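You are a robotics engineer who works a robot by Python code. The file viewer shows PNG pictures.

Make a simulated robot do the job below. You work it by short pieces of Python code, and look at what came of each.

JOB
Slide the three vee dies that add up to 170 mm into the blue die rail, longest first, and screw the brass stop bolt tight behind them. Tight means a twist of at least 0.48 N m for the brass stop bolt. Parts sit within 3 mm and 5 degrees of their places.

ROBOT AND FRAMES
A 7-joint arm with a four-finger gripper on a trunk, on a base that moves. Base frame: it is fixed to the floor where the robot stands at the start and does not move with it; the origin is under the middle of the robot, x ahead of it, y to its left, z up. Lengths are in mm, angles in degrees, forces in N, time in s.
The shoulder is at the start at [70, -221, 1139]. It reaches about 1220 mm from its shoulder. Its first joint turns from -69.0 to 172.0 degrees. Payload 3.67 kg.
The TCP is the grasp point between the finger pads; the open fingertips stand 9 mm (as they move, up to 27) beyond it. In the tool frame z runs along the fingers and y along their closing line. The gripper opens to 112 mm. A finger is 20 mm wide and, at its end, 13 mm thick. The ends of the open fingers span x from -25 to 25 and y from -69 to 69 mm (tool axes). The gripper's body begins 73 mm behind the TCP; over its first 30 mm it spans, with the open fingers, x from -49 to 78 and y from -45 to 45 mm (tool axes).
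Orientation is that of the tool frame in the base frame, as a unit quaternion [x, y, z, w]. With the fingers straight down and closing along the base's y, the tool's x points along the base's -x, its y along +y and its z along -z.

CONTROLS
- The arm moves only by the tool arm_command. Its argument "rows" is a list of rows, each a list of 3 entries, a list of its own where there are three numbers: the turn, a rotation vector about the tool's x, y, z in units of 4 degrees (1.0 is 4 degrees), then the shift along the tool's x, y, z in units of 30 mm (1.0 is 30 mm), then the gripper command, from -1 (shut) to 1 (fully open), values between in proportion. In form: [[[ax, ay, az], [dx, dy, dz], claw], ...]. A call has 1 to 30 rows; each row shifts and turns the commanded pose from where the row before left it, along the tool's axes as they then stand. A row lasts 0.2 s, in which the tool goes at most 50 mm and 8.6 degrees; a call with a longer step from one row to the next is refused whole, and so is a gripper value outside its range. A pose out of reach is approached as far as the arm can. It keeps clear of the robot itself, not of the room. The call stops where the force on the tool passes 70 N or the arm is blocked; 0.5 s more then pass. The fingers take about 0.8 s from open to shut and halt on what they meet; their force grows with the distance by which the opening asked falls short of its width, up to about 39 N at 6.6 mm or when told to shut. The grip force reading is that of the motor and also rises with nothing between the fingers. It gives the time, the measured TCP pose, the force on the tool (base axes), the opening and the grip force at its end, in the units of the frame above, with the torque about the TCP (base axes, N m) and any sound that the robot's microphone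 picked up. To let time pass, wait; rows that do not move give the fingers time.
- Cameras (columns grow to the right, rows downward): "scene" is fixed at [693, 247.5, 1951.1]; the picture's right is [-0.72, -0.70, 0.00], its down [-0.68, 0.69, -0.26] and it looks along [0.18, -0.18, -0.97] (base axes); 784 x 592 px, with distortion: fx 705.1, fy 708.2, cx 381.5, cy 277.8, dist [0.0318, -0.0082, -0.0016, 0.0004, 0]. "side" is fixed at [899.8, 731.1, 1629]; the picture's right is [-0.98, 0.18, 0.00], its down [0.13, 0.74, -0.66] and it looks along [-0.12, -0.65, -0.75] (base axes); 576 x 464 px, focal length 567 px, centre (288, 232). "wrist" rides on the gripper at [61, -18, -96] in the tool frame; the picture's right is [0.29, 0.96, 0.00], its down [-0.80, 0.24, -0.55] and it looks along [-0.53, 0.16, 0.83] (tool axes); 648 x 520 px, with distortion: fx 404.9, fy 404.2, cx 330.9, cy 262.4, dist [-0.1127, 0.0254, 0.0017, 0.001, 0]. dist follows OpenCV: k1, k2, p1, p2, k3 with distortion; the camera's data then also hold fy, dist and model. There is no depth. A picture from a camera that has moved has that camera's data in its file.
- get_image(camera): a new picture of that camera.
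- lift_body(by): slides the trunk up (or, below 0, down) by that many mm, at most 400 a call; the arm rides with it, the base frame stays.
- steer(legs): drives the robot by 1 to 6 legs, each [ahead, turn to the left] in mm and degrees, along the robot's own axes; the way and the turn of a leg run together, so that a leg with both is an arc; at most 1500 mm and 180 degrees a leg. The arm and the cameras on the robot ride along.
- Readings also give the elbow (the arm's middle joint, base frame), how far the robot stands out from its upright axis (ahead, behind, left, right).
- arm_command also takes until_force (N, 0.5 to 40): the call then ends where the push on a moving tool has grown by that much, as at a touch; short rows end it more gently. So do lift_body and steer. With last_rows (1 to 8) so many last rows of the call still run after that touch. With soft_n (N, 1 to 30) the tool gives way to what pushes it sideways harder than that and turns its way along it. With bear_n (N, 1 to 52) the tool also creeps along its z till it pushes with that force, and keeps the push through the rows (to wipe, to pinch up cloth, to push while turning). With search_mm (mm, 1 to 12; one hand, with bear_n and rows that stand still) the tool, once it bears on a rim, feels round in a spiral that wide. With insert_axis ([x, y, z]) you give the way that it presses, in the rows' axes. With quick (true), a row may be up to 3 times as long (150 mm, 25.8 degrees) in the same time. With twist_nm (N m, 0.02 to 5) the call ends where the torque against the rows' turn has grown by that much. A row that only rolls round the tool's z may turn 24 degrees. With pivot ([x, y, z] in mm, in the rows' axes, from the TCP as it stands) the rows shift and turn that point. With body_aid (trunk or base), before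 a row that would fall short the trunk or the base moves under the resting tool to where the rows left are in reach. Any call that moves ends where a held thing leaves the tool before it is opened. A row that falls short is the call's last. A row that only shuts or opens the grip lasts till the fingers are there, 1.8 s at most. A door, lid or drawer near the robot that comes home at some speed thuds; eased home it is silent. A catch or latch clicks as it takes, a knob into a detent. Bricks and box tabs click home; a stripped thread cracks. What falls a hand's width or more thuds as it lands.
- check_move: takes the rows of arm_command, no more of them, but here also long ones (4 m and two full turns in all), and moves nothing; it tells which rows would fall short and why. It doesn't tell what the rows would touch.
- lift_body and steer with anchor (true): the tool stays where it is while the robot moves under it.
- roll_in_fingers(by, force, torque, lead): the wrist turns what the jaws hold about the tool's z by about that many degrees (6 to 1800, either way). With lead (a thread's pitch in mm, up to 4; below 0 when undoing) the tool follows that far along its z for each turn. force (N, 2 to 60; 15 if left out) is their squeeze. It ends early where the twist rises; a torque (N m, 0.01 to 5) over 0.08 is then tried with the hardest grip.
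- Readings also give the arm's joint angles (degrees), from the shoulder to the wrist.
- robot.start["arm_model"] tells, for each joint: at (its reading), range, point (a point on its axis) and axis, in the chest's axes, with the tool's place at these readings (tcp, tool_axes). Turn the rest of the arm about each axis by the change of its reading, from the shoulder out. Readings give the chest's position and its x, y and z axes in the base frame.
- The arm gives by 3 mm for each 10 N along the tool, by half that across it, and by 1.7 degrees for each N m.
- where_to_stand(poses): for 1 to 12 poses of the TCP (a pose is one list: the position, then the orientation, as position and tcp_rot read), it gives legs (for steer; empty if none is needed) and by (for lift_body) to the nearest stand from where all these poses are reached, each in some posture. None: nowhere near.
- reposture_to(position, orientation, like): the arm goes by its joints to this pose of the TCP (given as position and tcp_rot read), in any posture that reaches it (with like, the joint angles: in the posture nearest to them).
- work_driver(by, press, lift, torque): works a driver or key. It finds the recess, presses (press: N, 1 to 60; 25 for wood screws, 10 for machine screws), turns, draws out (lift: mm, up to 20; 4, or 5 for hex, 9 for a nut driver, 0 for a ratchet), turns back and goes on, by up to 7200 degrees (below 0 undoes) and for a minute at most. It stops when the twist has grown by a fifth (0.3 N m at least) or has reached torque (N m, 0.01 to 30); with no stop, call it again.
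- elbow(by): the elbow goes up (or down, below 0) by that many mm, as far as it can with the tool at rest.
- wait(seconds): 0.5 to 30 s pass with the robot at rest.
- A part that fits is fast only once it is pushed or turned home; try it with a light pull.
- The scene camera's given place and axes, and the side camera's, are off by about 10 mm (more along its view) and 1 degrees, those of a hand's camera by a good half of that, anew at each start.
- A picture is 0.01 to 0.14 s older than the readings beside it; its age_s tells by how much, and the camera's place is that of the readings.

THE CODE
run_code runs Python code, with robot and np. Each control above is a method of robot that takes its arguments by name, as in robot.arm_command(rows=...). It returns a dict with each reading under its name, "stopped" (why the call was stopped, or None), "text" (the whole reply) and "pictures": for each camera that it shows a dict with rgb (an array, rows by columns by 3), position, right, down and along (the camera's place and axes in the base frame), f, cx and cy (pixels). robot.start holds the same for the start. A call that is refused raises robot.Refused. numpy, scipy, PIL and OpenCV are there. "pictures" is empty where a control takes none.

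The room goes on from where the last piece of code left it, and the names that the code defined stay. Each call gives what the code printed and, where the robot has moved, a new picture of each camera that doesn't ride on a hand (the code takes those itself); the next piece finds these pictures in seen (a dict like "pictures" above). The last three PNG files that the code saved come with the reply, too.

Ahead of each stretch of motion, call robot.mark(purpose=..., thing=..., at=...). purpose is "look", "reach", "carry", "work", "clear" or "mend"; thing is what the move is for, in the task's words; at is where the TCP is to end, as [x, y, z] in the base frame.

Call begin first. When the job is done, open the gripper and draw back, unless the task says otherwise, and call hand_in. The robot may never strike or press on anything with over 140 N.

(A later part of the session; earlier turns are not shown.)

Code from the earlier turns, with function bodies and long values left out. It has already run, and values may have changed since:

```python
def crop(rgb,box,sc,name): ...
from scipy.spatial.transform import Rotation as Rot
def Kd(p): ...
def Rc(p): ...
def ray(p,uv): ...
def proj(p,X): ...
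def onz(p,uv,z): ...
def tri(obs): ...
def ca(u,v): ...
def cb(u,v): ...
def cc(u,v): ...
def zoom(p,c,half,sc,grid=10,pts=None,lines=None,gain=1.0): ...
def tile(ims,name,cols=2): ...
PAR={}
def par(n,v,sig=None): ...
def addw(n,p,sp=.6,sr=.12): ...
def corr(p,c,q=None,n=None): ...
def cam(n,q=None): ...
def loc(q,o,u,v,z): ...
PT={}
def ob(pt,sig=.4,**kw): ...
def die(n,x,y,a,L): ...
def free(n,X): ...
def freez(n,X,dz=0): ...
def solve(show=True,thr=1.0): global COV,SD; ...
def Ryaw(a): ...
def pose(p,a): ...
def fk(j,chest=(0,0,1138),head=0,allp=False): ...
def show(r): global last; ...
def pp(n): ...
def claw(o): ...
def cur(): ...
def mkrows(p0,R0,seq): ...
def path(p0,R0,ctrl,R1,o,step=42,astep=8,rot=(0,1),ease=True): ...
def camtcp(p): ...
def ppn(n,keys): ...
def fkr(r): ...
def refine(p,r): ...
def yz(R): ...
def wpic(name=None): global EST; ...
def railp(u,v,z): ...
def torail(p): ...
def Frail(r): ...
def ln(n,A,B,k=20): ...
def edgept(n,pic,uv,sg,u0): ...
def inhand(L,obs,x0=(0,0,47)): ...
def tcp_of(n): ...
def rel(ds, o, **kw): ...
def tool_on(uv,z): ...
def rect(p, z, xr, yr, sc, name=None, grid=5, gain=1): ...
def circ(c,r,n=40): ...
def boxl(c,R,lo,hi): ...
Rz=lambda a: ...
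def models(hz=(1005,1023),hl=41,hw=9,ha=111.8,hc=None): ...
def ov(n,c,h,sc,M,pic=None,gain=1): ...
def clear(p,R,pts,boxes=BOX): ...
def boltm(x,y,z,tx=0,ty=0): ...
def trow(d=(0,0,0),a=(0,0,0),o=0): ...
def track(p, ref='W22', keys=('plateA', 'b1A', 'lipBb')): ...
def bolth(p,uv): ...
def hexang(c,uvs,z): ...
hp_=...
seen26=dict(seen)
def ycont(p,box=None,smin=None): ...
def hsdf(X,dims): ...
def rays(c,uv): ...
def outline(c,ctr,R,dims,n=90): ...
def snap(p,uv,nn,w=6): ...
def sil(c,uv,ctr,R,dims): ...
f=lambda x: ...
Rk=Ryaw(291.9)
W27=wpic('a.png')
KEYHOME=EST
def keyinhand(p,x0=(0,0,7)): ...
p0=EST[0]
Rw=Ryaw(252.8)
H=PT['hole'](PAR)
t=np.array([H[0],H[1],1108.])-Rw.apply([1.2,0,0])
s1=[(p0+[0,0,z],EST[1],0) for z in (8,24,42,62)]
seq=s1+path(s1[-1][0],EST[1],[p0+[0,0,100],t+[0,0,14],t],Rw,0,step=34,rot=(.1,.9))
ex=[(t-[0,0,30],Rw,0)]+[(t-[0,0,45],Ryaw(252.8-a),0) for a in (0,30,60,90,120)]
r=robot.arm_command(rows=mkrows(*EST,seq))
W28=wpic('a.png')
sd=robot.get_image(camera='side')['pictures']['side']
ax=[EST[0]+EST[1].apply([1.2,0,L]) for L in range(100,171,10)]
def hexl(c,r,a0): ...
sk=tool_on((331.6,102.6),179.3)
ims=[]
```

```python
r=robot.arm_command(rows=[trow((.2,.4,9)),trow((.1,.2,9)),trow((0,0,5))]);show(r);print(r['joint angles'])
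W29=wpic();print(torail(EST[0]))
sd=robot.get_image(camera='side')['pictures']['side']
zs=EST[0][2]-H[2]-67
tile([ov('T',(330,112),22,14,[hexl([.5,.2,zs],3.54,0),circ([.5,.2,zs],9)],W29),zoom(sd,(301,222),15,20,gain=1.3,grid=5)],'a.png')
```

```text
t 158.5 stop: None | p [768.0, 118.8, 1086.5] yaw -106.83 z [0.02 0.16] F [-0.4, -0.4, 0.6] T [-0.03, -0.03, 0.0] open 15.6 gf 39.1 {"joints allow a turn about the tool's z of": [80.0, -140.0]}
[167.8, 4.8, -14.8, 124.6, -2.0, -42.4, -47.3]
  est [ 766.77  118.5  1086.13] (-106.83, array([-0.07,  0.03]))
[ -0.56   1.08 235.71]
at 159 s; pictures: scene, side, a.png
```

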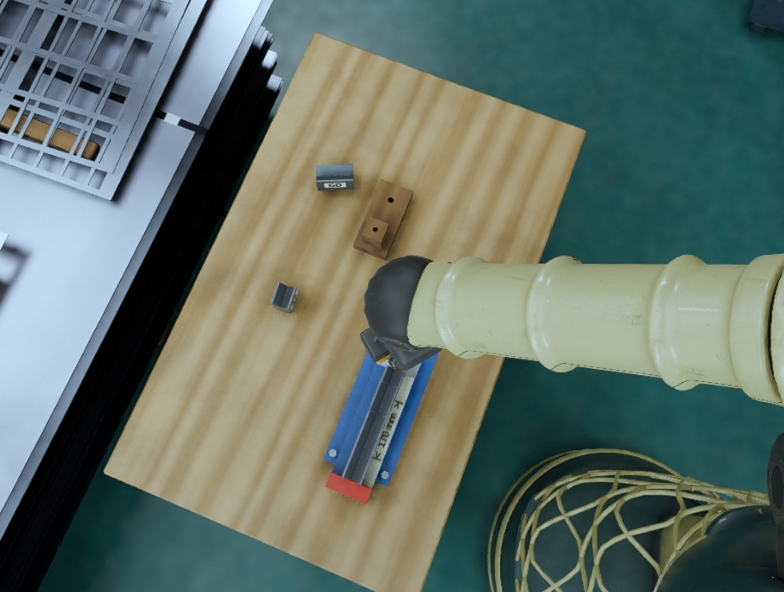

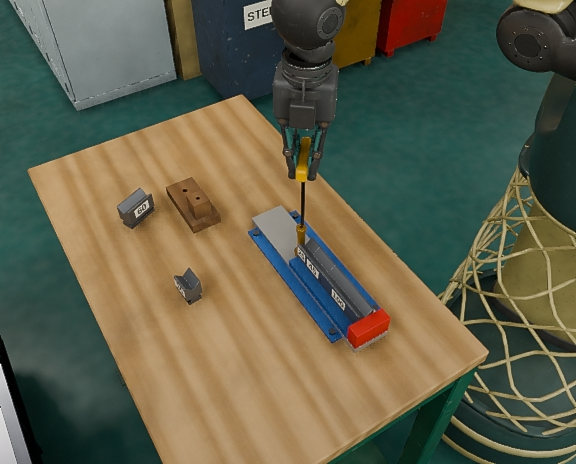

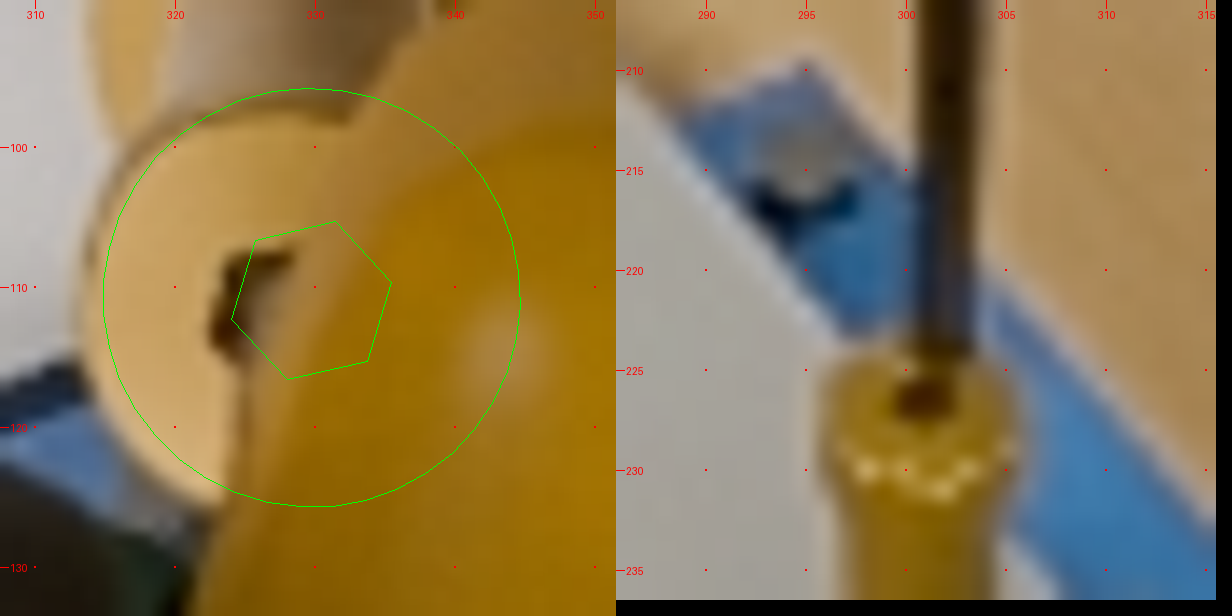

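```python
robot.mark(purpose='work',thing='brass stop bolt',at=[float(H[0]),float(H[1]),1077.])
r=robot.arm_command(rows=[trow((-.4,-.8,1.5))]+[trow((0,0,1.6))]*7,until_force=5);show(r);print(r['joint angles'])
def look():
    global sd
    W=wpic();zs=EST[0][2]-H[2]-67;print(torail(EST[0]),'head at tool z',zs)
    sd=robot.get_image(camera='side')['pictures']['side']
    tile([ov('T',(330,112),22,14,[hexl([.3,.2,zs],3.54,0),circ([.3,.2,zs],9)],W),zoom(sd,(301,222),15,20,gain=1.3,grid=5)],'a.png');return W
W30=look()
```

```text
t 160.8 stop: None | p [769.4, 120.9, 1075.0] yaw -106.83 z [-0.16  0.02] F [1.4, -0.9, -0.3] T [-0.11, -0.05, 0.0] open 15.6 gf 38.5 {"joints allow a turn about the tool's z of": [80.0, -150.0]}
[166.5, 5.1, -14.7, 124.7, -2.1, -41.2, -47.2]
  est [ 768.95  119.91 1073.88] (-106.85, array([-0.3 , -0.12]))
[ -0.06  -1.47 223.46] head at tool z 145.20830775059926
at 161 s; pictures: scene, side, a.png
```

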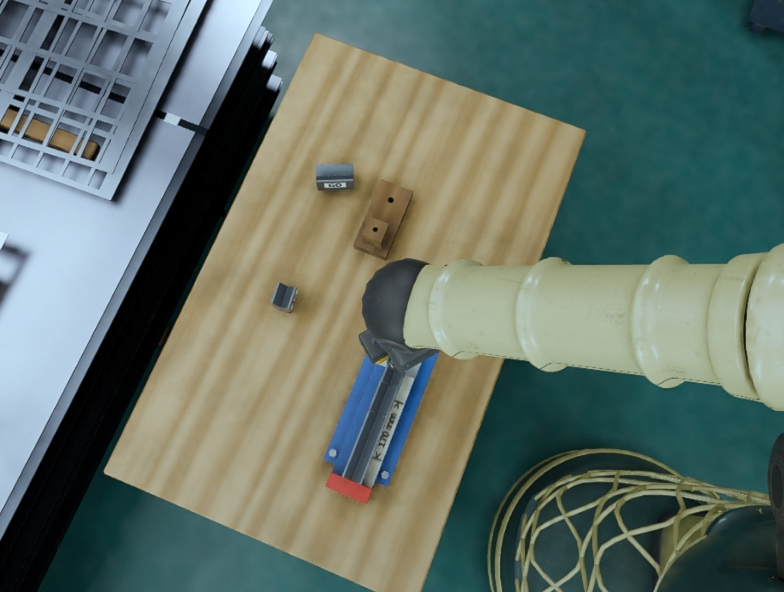

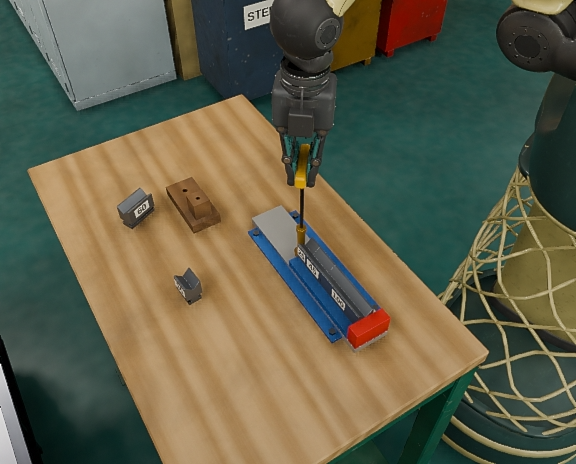

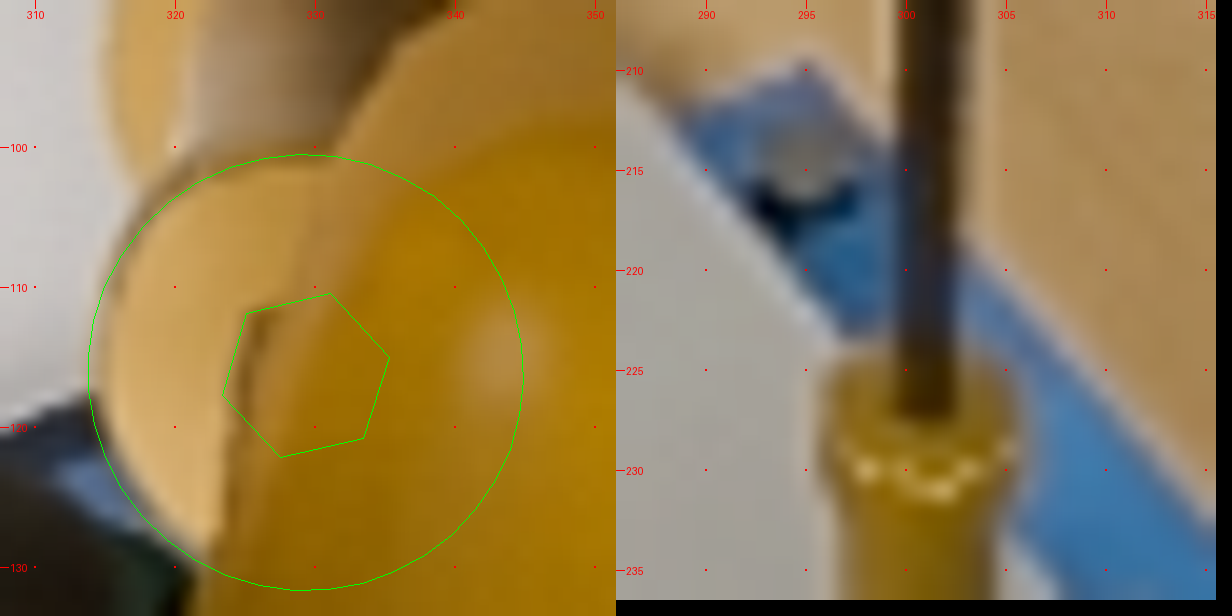

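```python
r=robot.arm_command(rows=[trow(a=(0,0,.8))]*30,twist_nm=0.55);show(r);print(r['text'])
W31=look()
```

```text
t 165.2 stop: stopped in row 16: the torque grew by the amount asked; the commanded pose is now the measured one | p [767.6, 119.7, 1074.6] yaw -117.48 z [-0.02  0.26] F [-1.0, -0.8, 0.7] T [-0.08, -0.02, 0.18] open 15.6 gf 38.2 {"joints allow a turn about the tool's z of": [80.0, -160.0], 'stopped in row 16': 'the torque grew by the amount asked; the commanded pose is now the measured one'}
clock: 165.2
position: [767.6, 119.7, 1074.6]
tcp_rot: [-0.519, 0.855, 0.002, 0.001]
contact_force: [-1.0, -0.8, 0.7]
wrist_torque: [-0.08, -0.02, 0.18]
opening: 15.6
gripper_force: 38.2
joint angles: [166.1, 2.9, -16.2, 124.9, 2.0, -40.8, -40.6]
elbow: [454.2, -14.7, 1637.8]
joints allow a turn about the tool's z of: [80.0, -160.0]
trunk travel left (down, up): [-588.0, 252.0]
robot x, y, heading: [108.9, 40.3, 40.1]
stands out: [621.0, 280.0, 300.0, 425.0]
chest position: [110.2, 38.7, 1138.1]
chest axes: [[0.7673, 0.6413, 0.0], [-0.6413, 0.7673, 0.0003], [0.0002, -0.0002, 1.0]]
stopped in row 16: the torque grew by the amount asked; the commanded pose is now the measured one
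  est [ 768.04  119.25 1074.06] (-117.42, array([0.03, 0.16]))
[ -0.34  -0.38 223.65] head at tool z 145.39075687092986
at 165 s; pictures: scene, side, a.png
```

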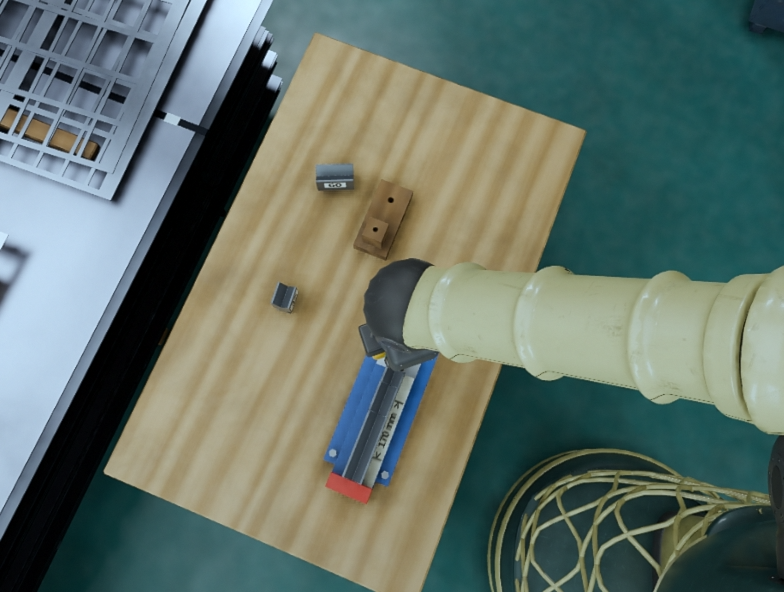

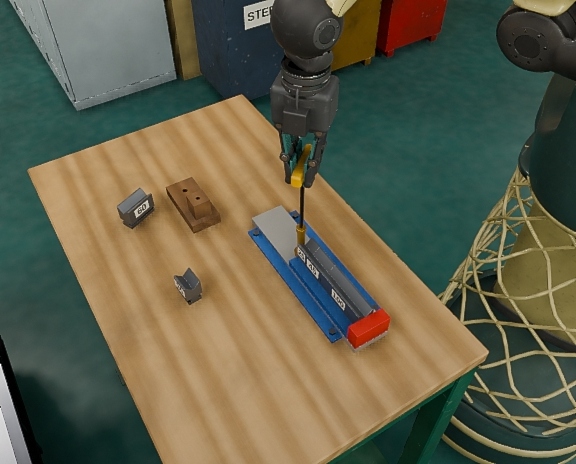

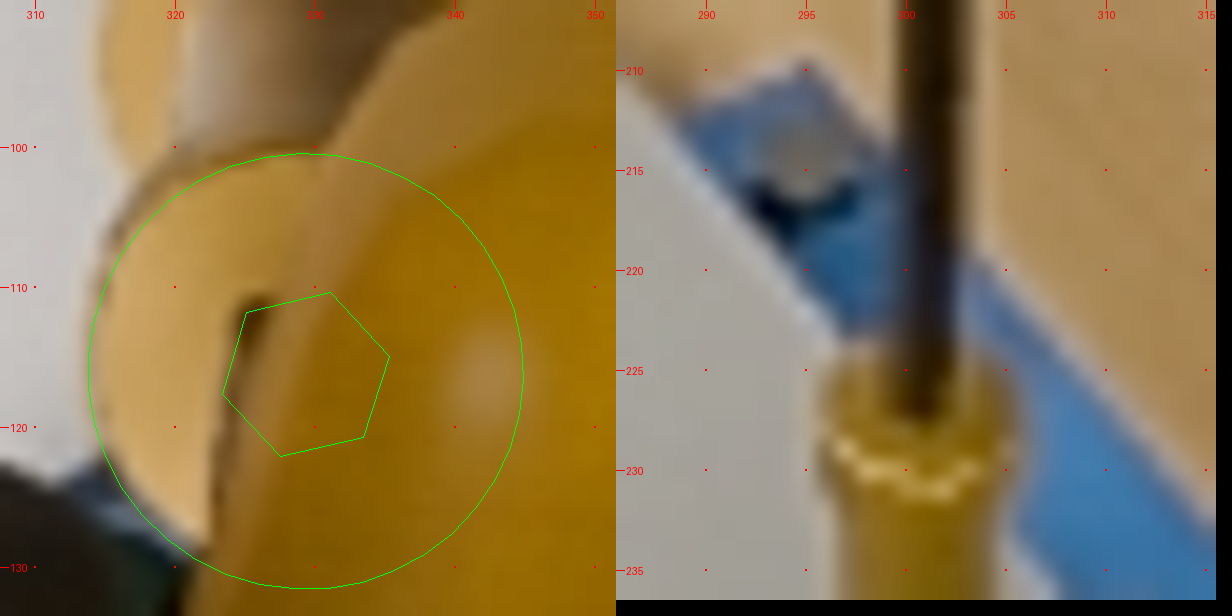

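```python
tz=last['wrist_torque'][2]
for i in range(8):
    step=float(np.clip((0.9-tz)*1.7,.6,1.2))
    r=robot.arm_command(rows=[trow(a=(0,0,step/2))]*2);show(r)
    tz=r['wrist_torque'][2]
    if tz>=.65 or r['stopped'] or 'crack' in r['text']: break
W32=look()
```

```text
t 165.9 stop: None | p [767.5, 119.5, 1074.6] yaw -117.99 z [0.04 0.16] F [-1.3, 0.2, 0.5] T [0.02, 0.0, 0.54] open 15.6 gf 39.3 {"joints allow a turn about the tool's z of": [70.0, -160.0]}
t 166.4 stop: None | p [767.5, 119.5, 1074.6] yaw -118.25 z [0.1  0.06] F [-0.9, 0.5, 0.8] T [-0.21, -0.01, 0.61] open 15.6 gf 38.9 {"joints allow a turn about the tool's z of": [70.0, -160.0]}
t 167.0 stop: None | p [767.4, 119.5, 1074.6] yaw -119.23 z [0.04 0.16] F [-1.6, -1.1, 1.4] T [-0.13, -0.2, 0.6] open 15.6 gf 39.1 {"joints allow a turn about the tool's z of": [70.0, -160.0]}
t 167.6 stop: None | p [767.3, 119.7, 1074.6] yaw -119.74 z [0.26 0.02] F [2.1, -0.8, -1.8] T [-0.07, -0.04, 0.66] open 15.6 gf 38.6 {"joints allow a turn about the tool's z of": [70.0, -160.0]}
  est [ 767.44  119.19 1074.18] (-119.79, array([0.13, 0.13]))
[ -0.17   0.2  223.76] head at tool z 145.50577086173917
at 168 s; pictures: scene, side, a.png
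```

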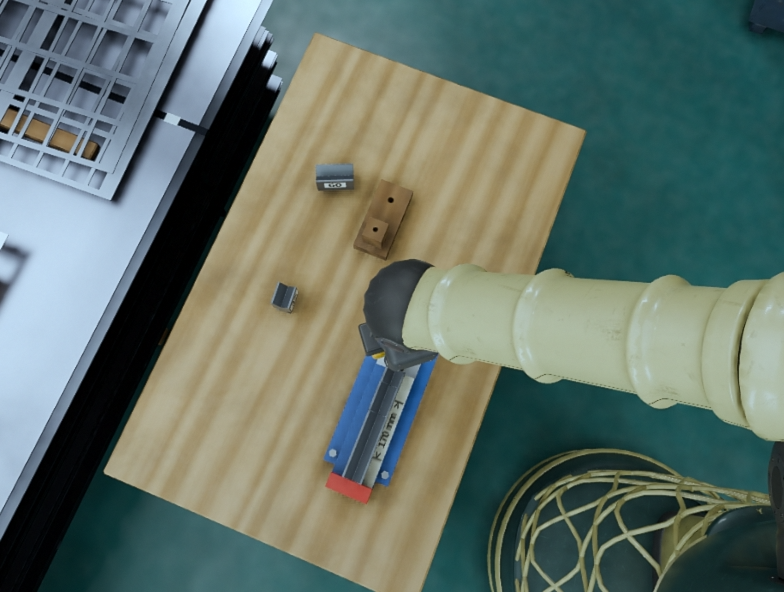

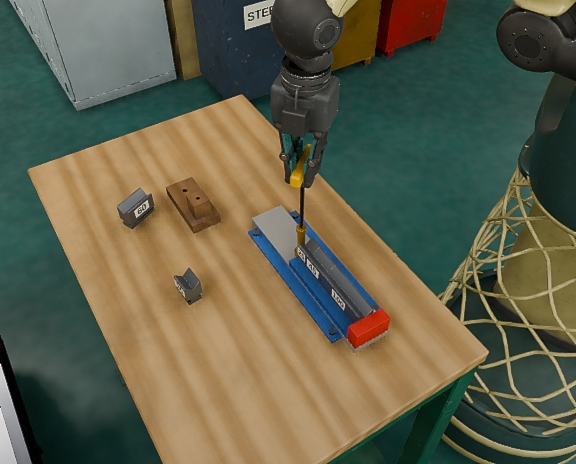

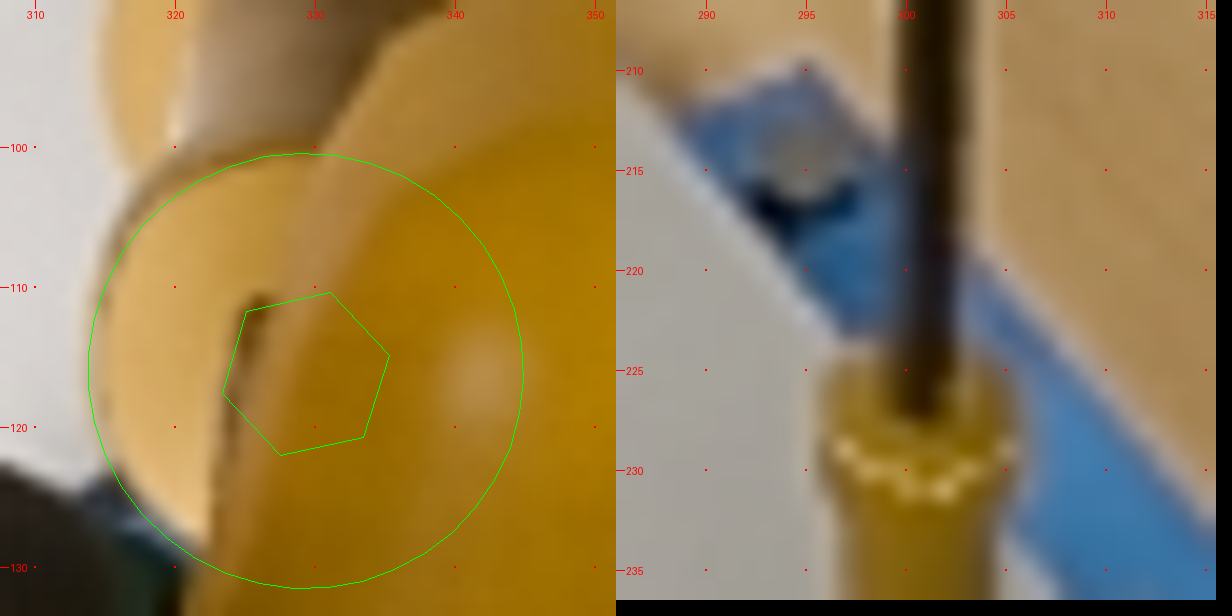

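```python
KH=PT['keyhole'](PAR)
robot.mark(purpose='carry',thing='hex key for the brass stop bolt',at=[float(v) for v in KEYHOME[0]])
p0=EST[0];R1=EST[1]*Rot.from_euler('z',-1.4,degrees=True)
t=np.array([KH[0],KH[1],1063.])-Rk.apply([.5,0,0])
s1=[(p0,R1,0),(p0+[0,0,4],R1,0),(p0+[0,0,14],R1,0)]
seq=s1+path(s1[-1][0],R1,[p0+[0,0,34],t+[0,0,38],t],Rk,0,step=34,rot=(.1,.9))
r=robot.arm_command(rows=mkrows(*EST,seq));show(r);print(r['joint angles'],t)
W33=wpic('a.png');addw('W33',W33,.45)
sd=robot.get_image(camera='side')['pictures']['side'];sc_=robot.get_image(camera='scene')['pictures']['scene']
zs=EST[0][2]-KH[2];ax=[EST[0]+EST[1].apply([.5,.1,L]) for L in (152.5,zs)]
tile([ov('T',(322,100),30,10,[circ([.5,.1,zs],4.4)],W33),zoom(sd,(197,195),15,20,gain=1.3,grid=5,pts=proj(cam('D'),ax)),zoom(sc_,(375,225),15,20,gain=1.3,grid=5,pts=proj(cam('S'),ax))],'b.png',3)
```

```text
t 170.4 stop: None | p [930.8, -5.4, 1065.8] yaw -69.22 z [-0.19  0.13] F [-0.7, 0.2, 6.8] T [0.02, 0.13, -0.04] open 15.6 gf 38.4 {"joints allow a turn about the tool's z of": [330.0, -100.0]}
[164.4, 26.8, -20.4, 107.8, -24.0, -49.9, -83.1] [ 933.63   -3.4  1063.  ]
  est [ 931.53   -5.48 1065.71] (-69.13, array([-0.24, -0.01]))
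at 170 s; pictures: scene, side, a.png, b.png
```

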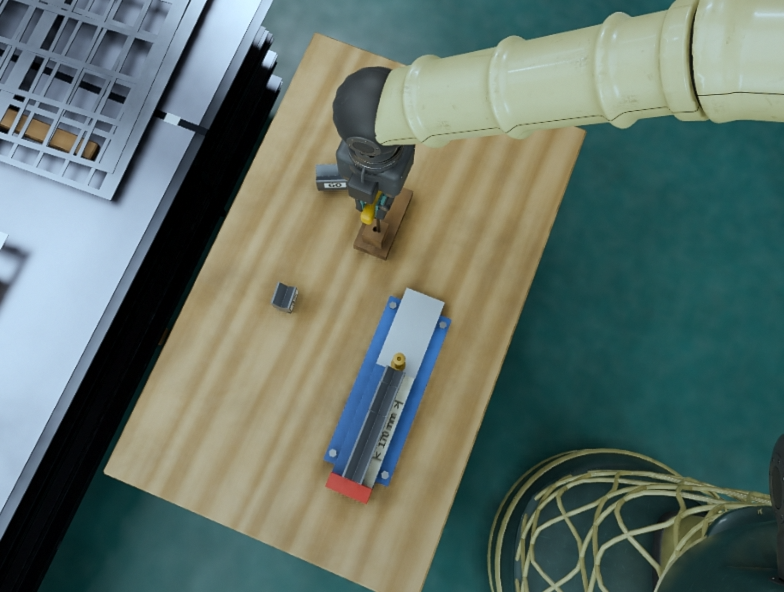

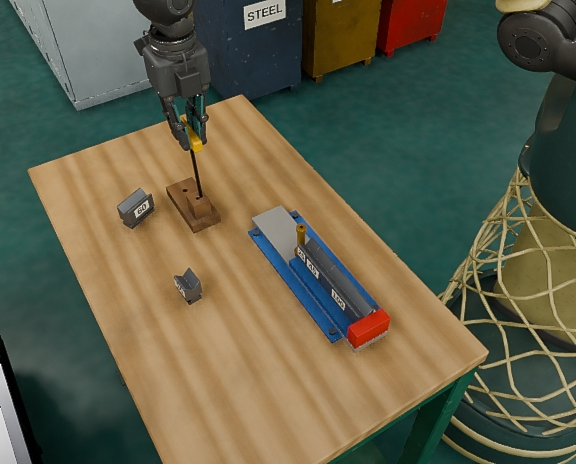

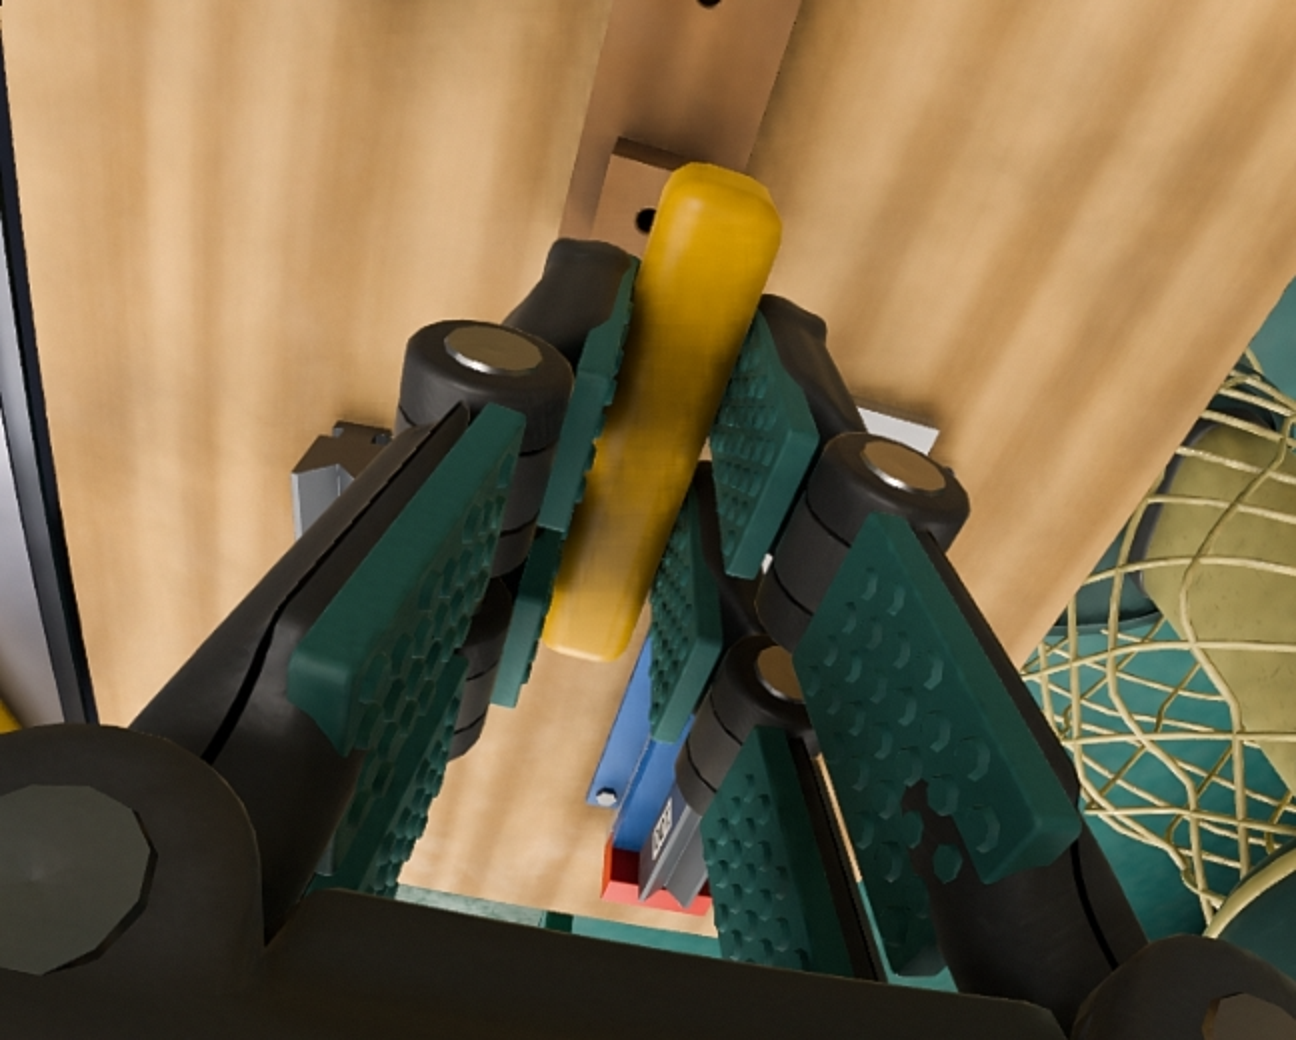

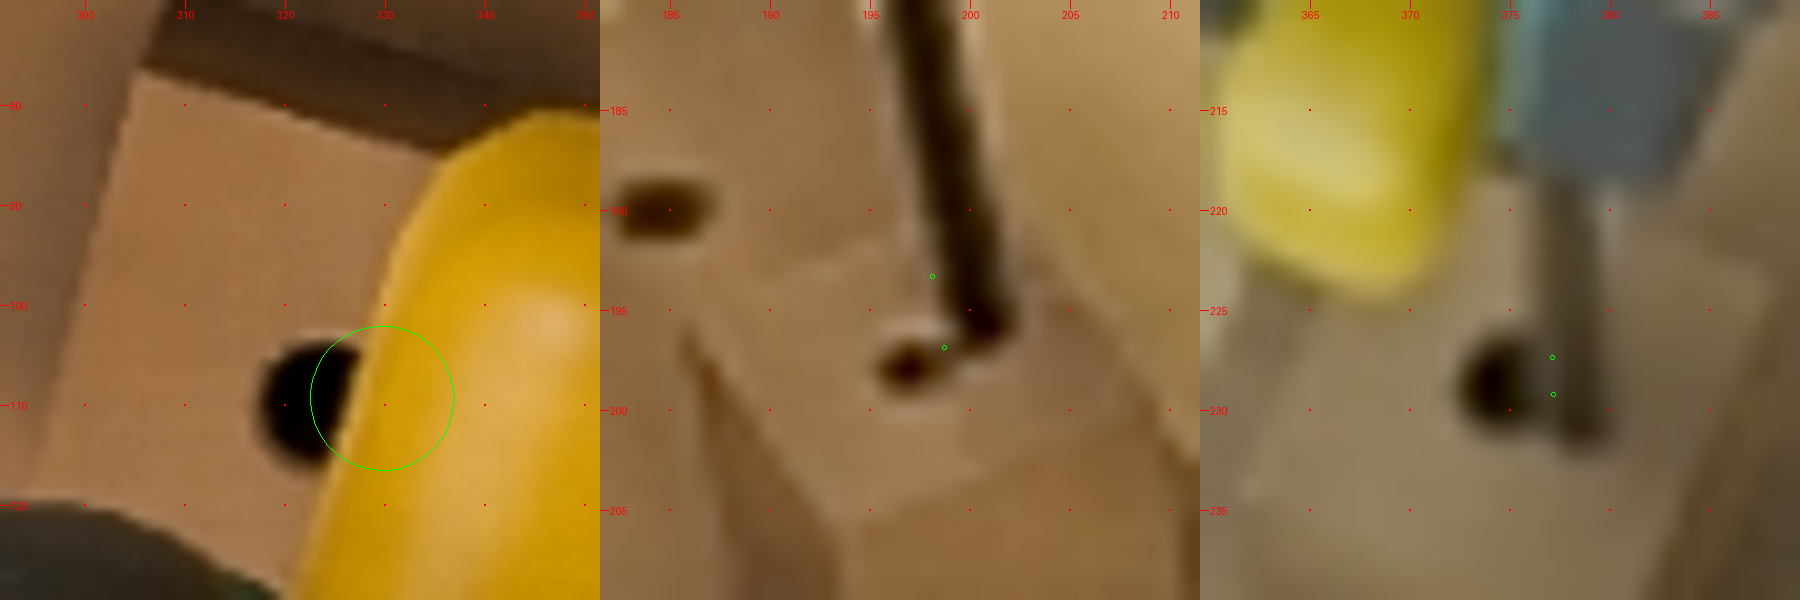

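```python
a=[onz(cam('D'),(200.4,195.6),KH[2]),onz(cam('S'),(378.3,230.8),KH[2])];b=[onz(cam('D'),(197.1,197.8),KH[2]),onz(cam('S'),(374.8,228.7),KH[2])]
print(a,b,[EST[1].inv().apply(y-x) for x,y in zip(a,b)])
hole_t=tool_on((323.8,110),zs);print('hole in tool',hole_t)
kh2=keyinhand(W33,(1.5,0,14));kh1=keyinhand(W32);kh0=keyinhand(W28)
def shaft(p,rows,u0,u1,w=5):
    g=p['rgb'].astype(float).sum(2);out=[]
    for v in rows:
        c=int(round(np.interp(v,[rows[0],rows[-1]],[u0,u1])));us=np.arange(c-w,c+w+1);x=g[v,us];d=np.clip(min(x[:2].mean(),x[-2:].mean())*.9-x,0,None);out.append(((us*d).sum()/d.sum(),v))
    return np.array(out)
sp=shaft(sd,list(range(154,194,3)),194,200,4);print(np.polyfit(sp[:,1]-195.6,sp[:,0],1))
tile([zoom(sd,(301,222),15,20,gain=1.3,grid=5),zoom(seen26['side'],(301,222),15,20,gain=1.3,grid=5)],'a.png')
tile([zoom(W32,(325,215),(120,160),3),zoom(W33,(325,215),(120,160),3)],'b.png')
```

```text
[array([927.75,  -8.72, 904.21]), array([927.89,  -5.36, 904.21])] [array([934.02,  -4.12, 904.21]), array([934.16,  -4.06, 904.21])] [array([-2.07, -7.5 , -0.03]), array([ 1.01, -6.32, -0.03])]
hole in tool [ -0.93  -3.26 161.5 ]
handle in tool [ 1.8   0.13 15.84 -2.73  0.16 -1.04]
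handle in tool [ 1.76  0.03  6.15 -3.    2.53 -1.3 ]
handle in tool [ 1.72  0.11  6.23 -2.97  2.49 -1.21]
[  0.2  200.48]
at 170 s; pictures: a.png, b.png
```

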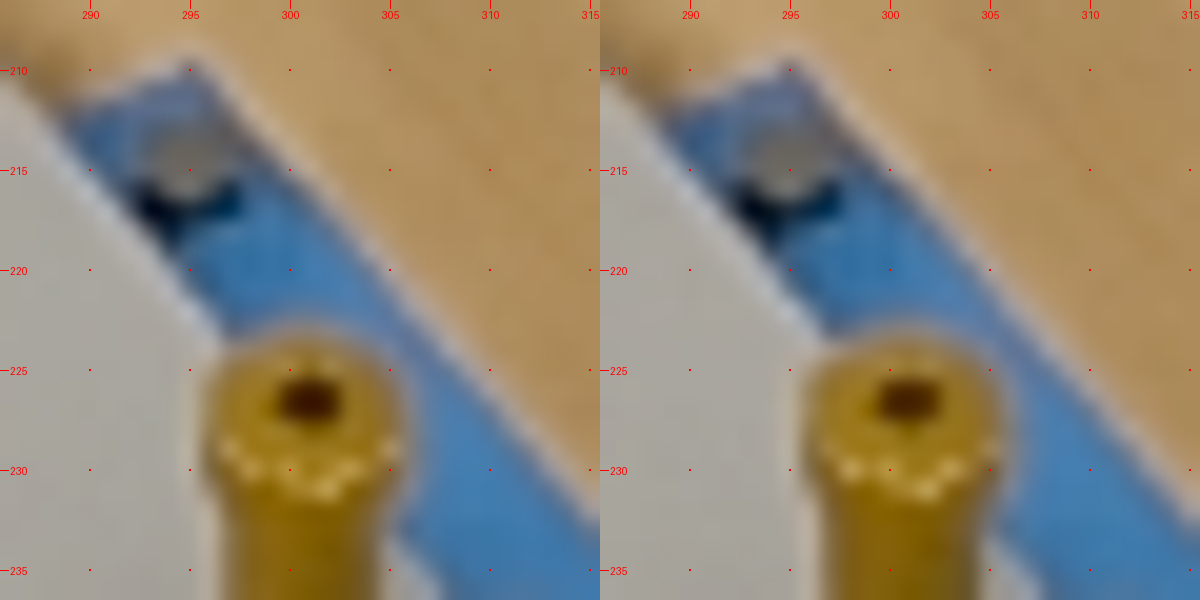

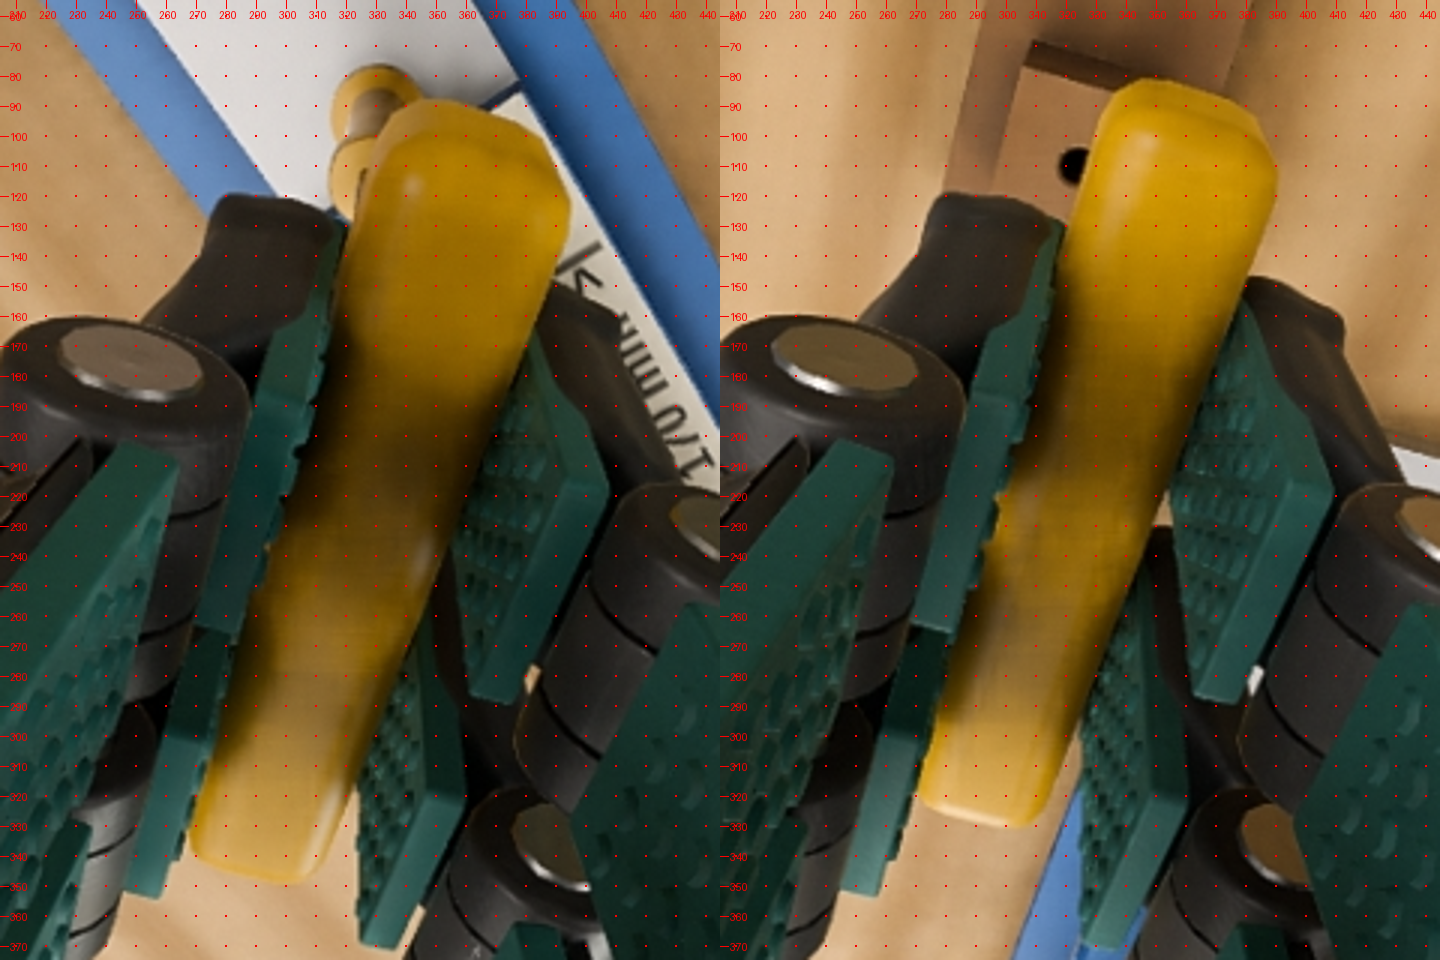

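```python
seen33={'side':sd,'scene':sc_}
tip=np.array([-1.6,3.2,162.]);hc=np.array([1.2,0,16.])
d=EST[1].apply(tip-hc);d/=np.linalg.norm(d);Rn=Rot.from_rotvec(np.cross(d,[0,0,-1.]))*EST[1]
holeW=EST[0]+EST[1].apply(hole_t)
t=holeW+[0,0,3.5]-Rn.apply(tip);print(holeW,t,yz(Rn))
robot.mark(purpose='mend',thing='hex key for the brass stop bolt',at=[float(v) for v in t])
pc=EST[0]-[0,0,2.2]
seq=[(EST[0]+[0,0,3],EST[1],0),((EST[0]+[0,0,4]+t)/2,Rot.concatenate([EST[1],Rn]).mean(),0),(t,Rn,0)]
r=robot.arm_command(rows=mkrows(pc,EST[1],seq));show(r)
def look2():
    global sd,sc_,zs
    W=wpic()
    sd=robot.get_image(camera='side')['pictures']['side'];sc_=robot.get_image(camera='scene')['pictures']['scene']
    zs=EST[0][2]-KH[2];ax=[KH+[0,0,z] for z in (0,10,20,30,40)];print('block top at tool z',zs)
    tile([ov('T',(328,110),25,10,[circ([tip[0],tip[1],zs],4)],W),zoom(sd,(197,192),12,20,gain=1.3,grid=5,pts=proj(cam('D'),ax)),zoom(sc_,(375,225),12,20,gain=1.3,grid=5,pts=proj(cam('S'),ax))],'b.png',3)
    return W
W34=look2()
```

```text
[933.56  -3.47 904.2 ] [ 932.69   -2.19 1069.73] (-69.15, array([ 1.56, -0.58]))
t 171.3 stop: None | p [933.1, -3.4, 1068.0] yaw -69.08 z [ 1.65 -0.44] F [0.1, 0.3, -0.8] T [-0.01, -0.02, 0.0] open 15.6 gf 38.9 {"joints allow a turn about the tool's z of": [330.0, -100.0]}
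  est [ 933.83   -2.89 1068.6 ] (-69.21, array([ 1.71, -0.48]))
block top at tool z 164.3880456880678
at 171 s; pictures: scene, side, b.png
```

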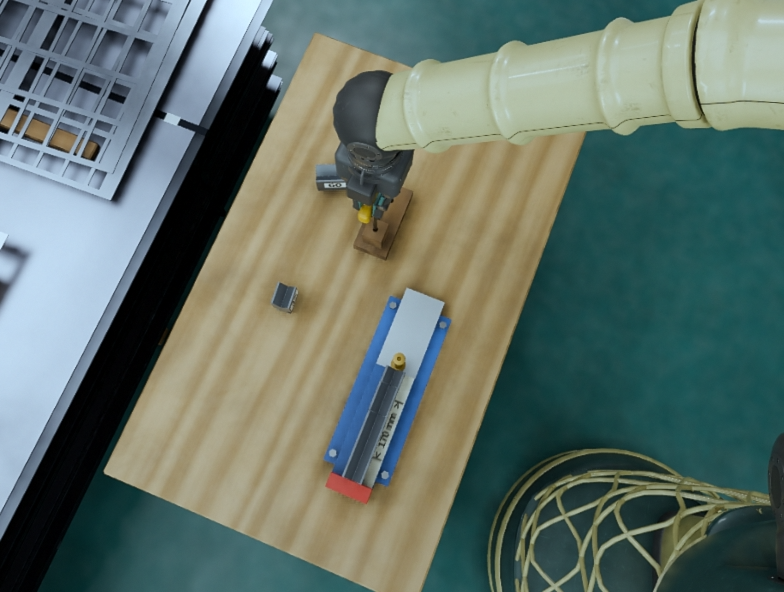

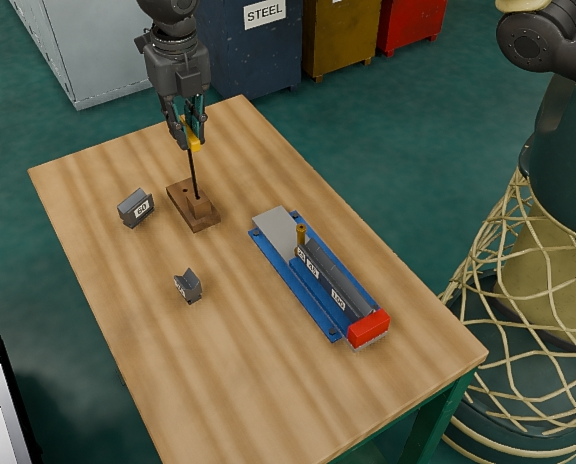

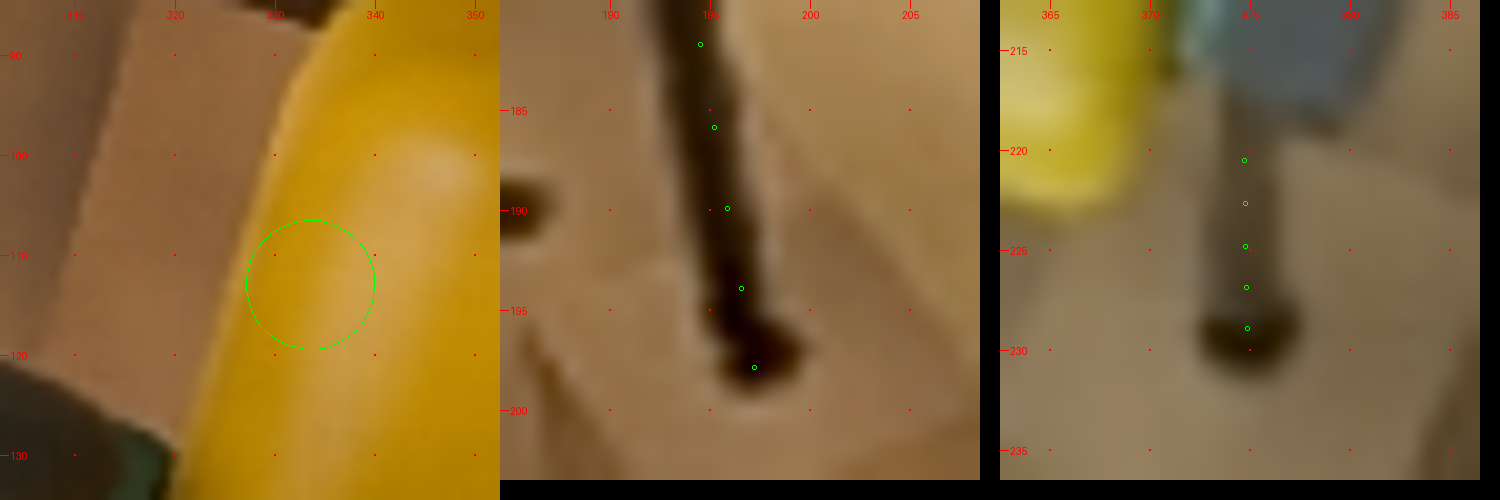

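```python
sp=shaft(sd,list(range(154,194,2)),190,196,4);print(np.polyfit(sp[:,1]-197.8,sp[:,0],1))
v=proj(cam('D'),[KH,KH+[0,0,100]]);print(v,(v[0,0]-v[1,0])/(v[0,1]-v[1,1]))
p0=EST[0]+[-.9,.6,0]
seq=[(p0-[0,0,z],EST[1],0) for z in (.5,2,3.5,5,7,11,16,21,26,31,35,37,39,41)]
robot.mark(purpose='carry',thing='hex key for the brass stop bolt',at=[float(v) for v in p0-[0,0,38]])
r=robot.arm_command(rows=mkrows(*EST,seq),until_force=5);show(r)
W35=look2()
```

```text
[  0.16 196.64]
[[197.22 197.89]
 [190.19 155.55]] 0.16615047182741566
t 174.7 stop: stopped in row 14: the force on the tool changed by as much as was asked; the commanded pose now lies on the row's line, as far along as the tool got | p [933.9, -1.1, 1029.0] yaw -69.14 z [ 1.74 -0.5 ] F [0.4, -0.1, -1.1] T [-0.02, -0.04, 0.0] open 15.6 gf 38.9 {"joints allow a turn about the tool's z of": [330.0, -120.0], 'stopped in row 14': "the force on the tool changed by as much as was asked; the commanded pose now lies on the row's line, as far along as the tool got"}
  est [ 933.49   -0.79 1030.33] (-69.22, array([ 1.72, -0.59]))
block top at tool z 126.1253637704516
at 175 s; pictures: scene, side, b.png
```

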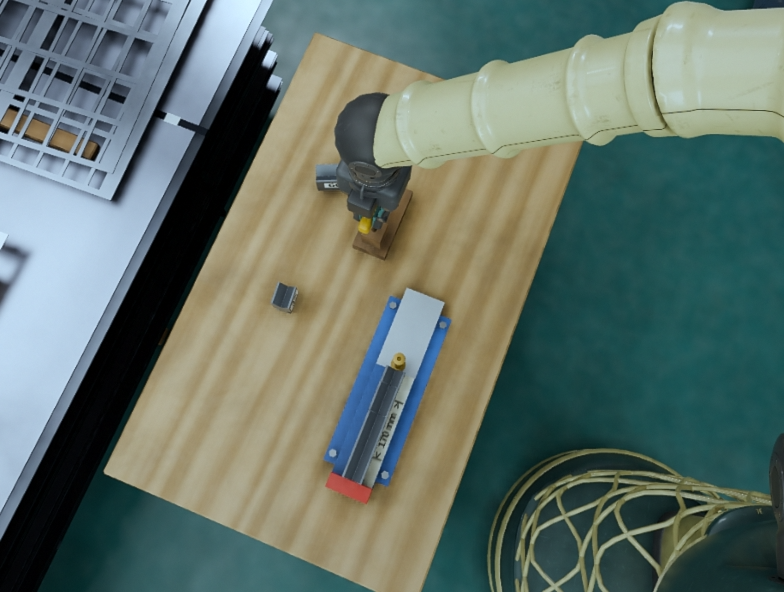

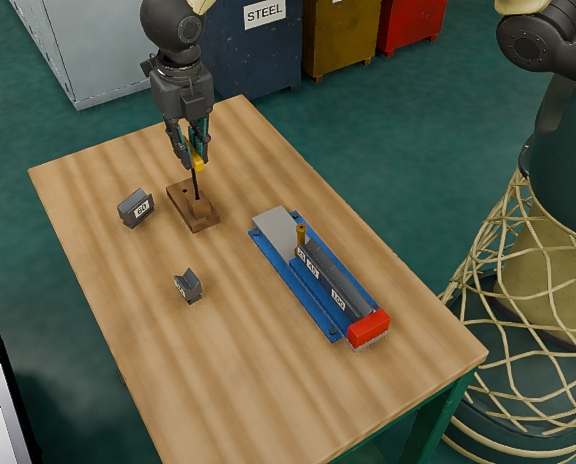

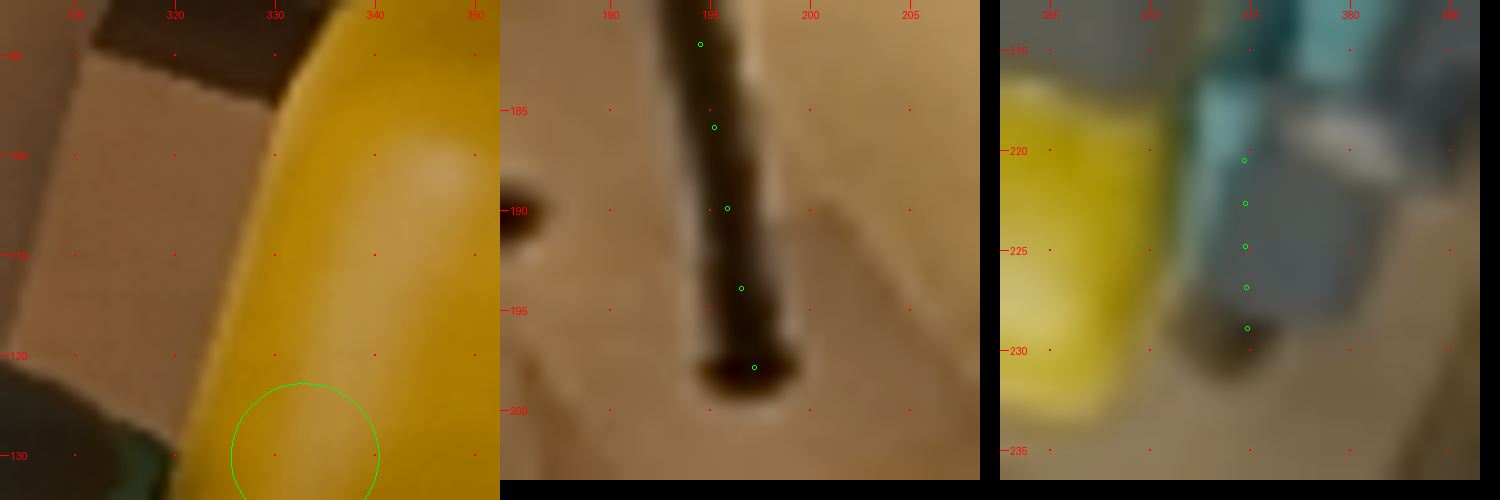

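```python
p0=EST[0]
t=np.array([H[0],H[1],975.]);Rl=Ryaw(290.8)
seq=path(*EST,[p0+[0,0,30],p0+[0,0,62],t+[0,0,115],t],Rl,44,step=38,rot=(.2,.9))
print([min(clear(p,R,hp_)) for p,R,o in seq],[p.round() for p,_,_ in seq[:4]])
ck=robot.check_move(rows=mkrows(*EST,seq))['text'];print(ck);assert ck.startswith('every')
robot.mark(purpose='clear',thing='hex key for the brass stop bolt',at=[float(v) for v in p0])
r=robot.arm_command(rows=mkrows(*EST,[(p0,EST[1],44)]));show(r)
robot.mark(purpose='look',thing='brass stop bolt',at=[float(v) for v in t])
r=robot.arm_command(rows=mkrows(*EST,seq));show(r)
W36=wpic('a.png');addw('W36',W36,.45)
c=proj(cam('W36'),H+[0,0,67])[0]
tile([zoom(W36,c,16,24,grid=5)],'b.png',1)
```

```text
[0.0, 34.2, 42.0, 44.2, 54.8, 76.3, 98.1, 114.8, 97.7, 89.8] [array([ 933.,   -1., 1049.]), array([ 929.,    2., 1083.]), array([ 900.,   23., 1090.]), array([ 870.,   45., 1091.])]
every row is in reach
t 175.7 stop: None | p [933.7, -1.3, 1029.0] yaw -69.24 z [ 1.65 -0.44] F [-0.2, -0.8, 0.0] T [0.02, 0.01, -0.03] open 44.4 gf 0.1 {'mean force': [0.03, -0.09, 0.13], "joints allow a turn about the tool's z of": [330.0, -120.0]}
t 178.2 stop: None | p [766.0, 118.2, 974.7] yaw -68.97 z [0.32 0.06] F [0.0, -0.3, -1.0] T [-0.01, -0.01, -0.01] open 44.4 gf 0.1 {"joints allow a turn about the tool's z of": [150.0, -150.0]}
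  est [765.49 119.03 974.38] (-68.79, array([ 0.25, -0.08]))
at 178 s; pictures: scene, side, a.png, b.png
```

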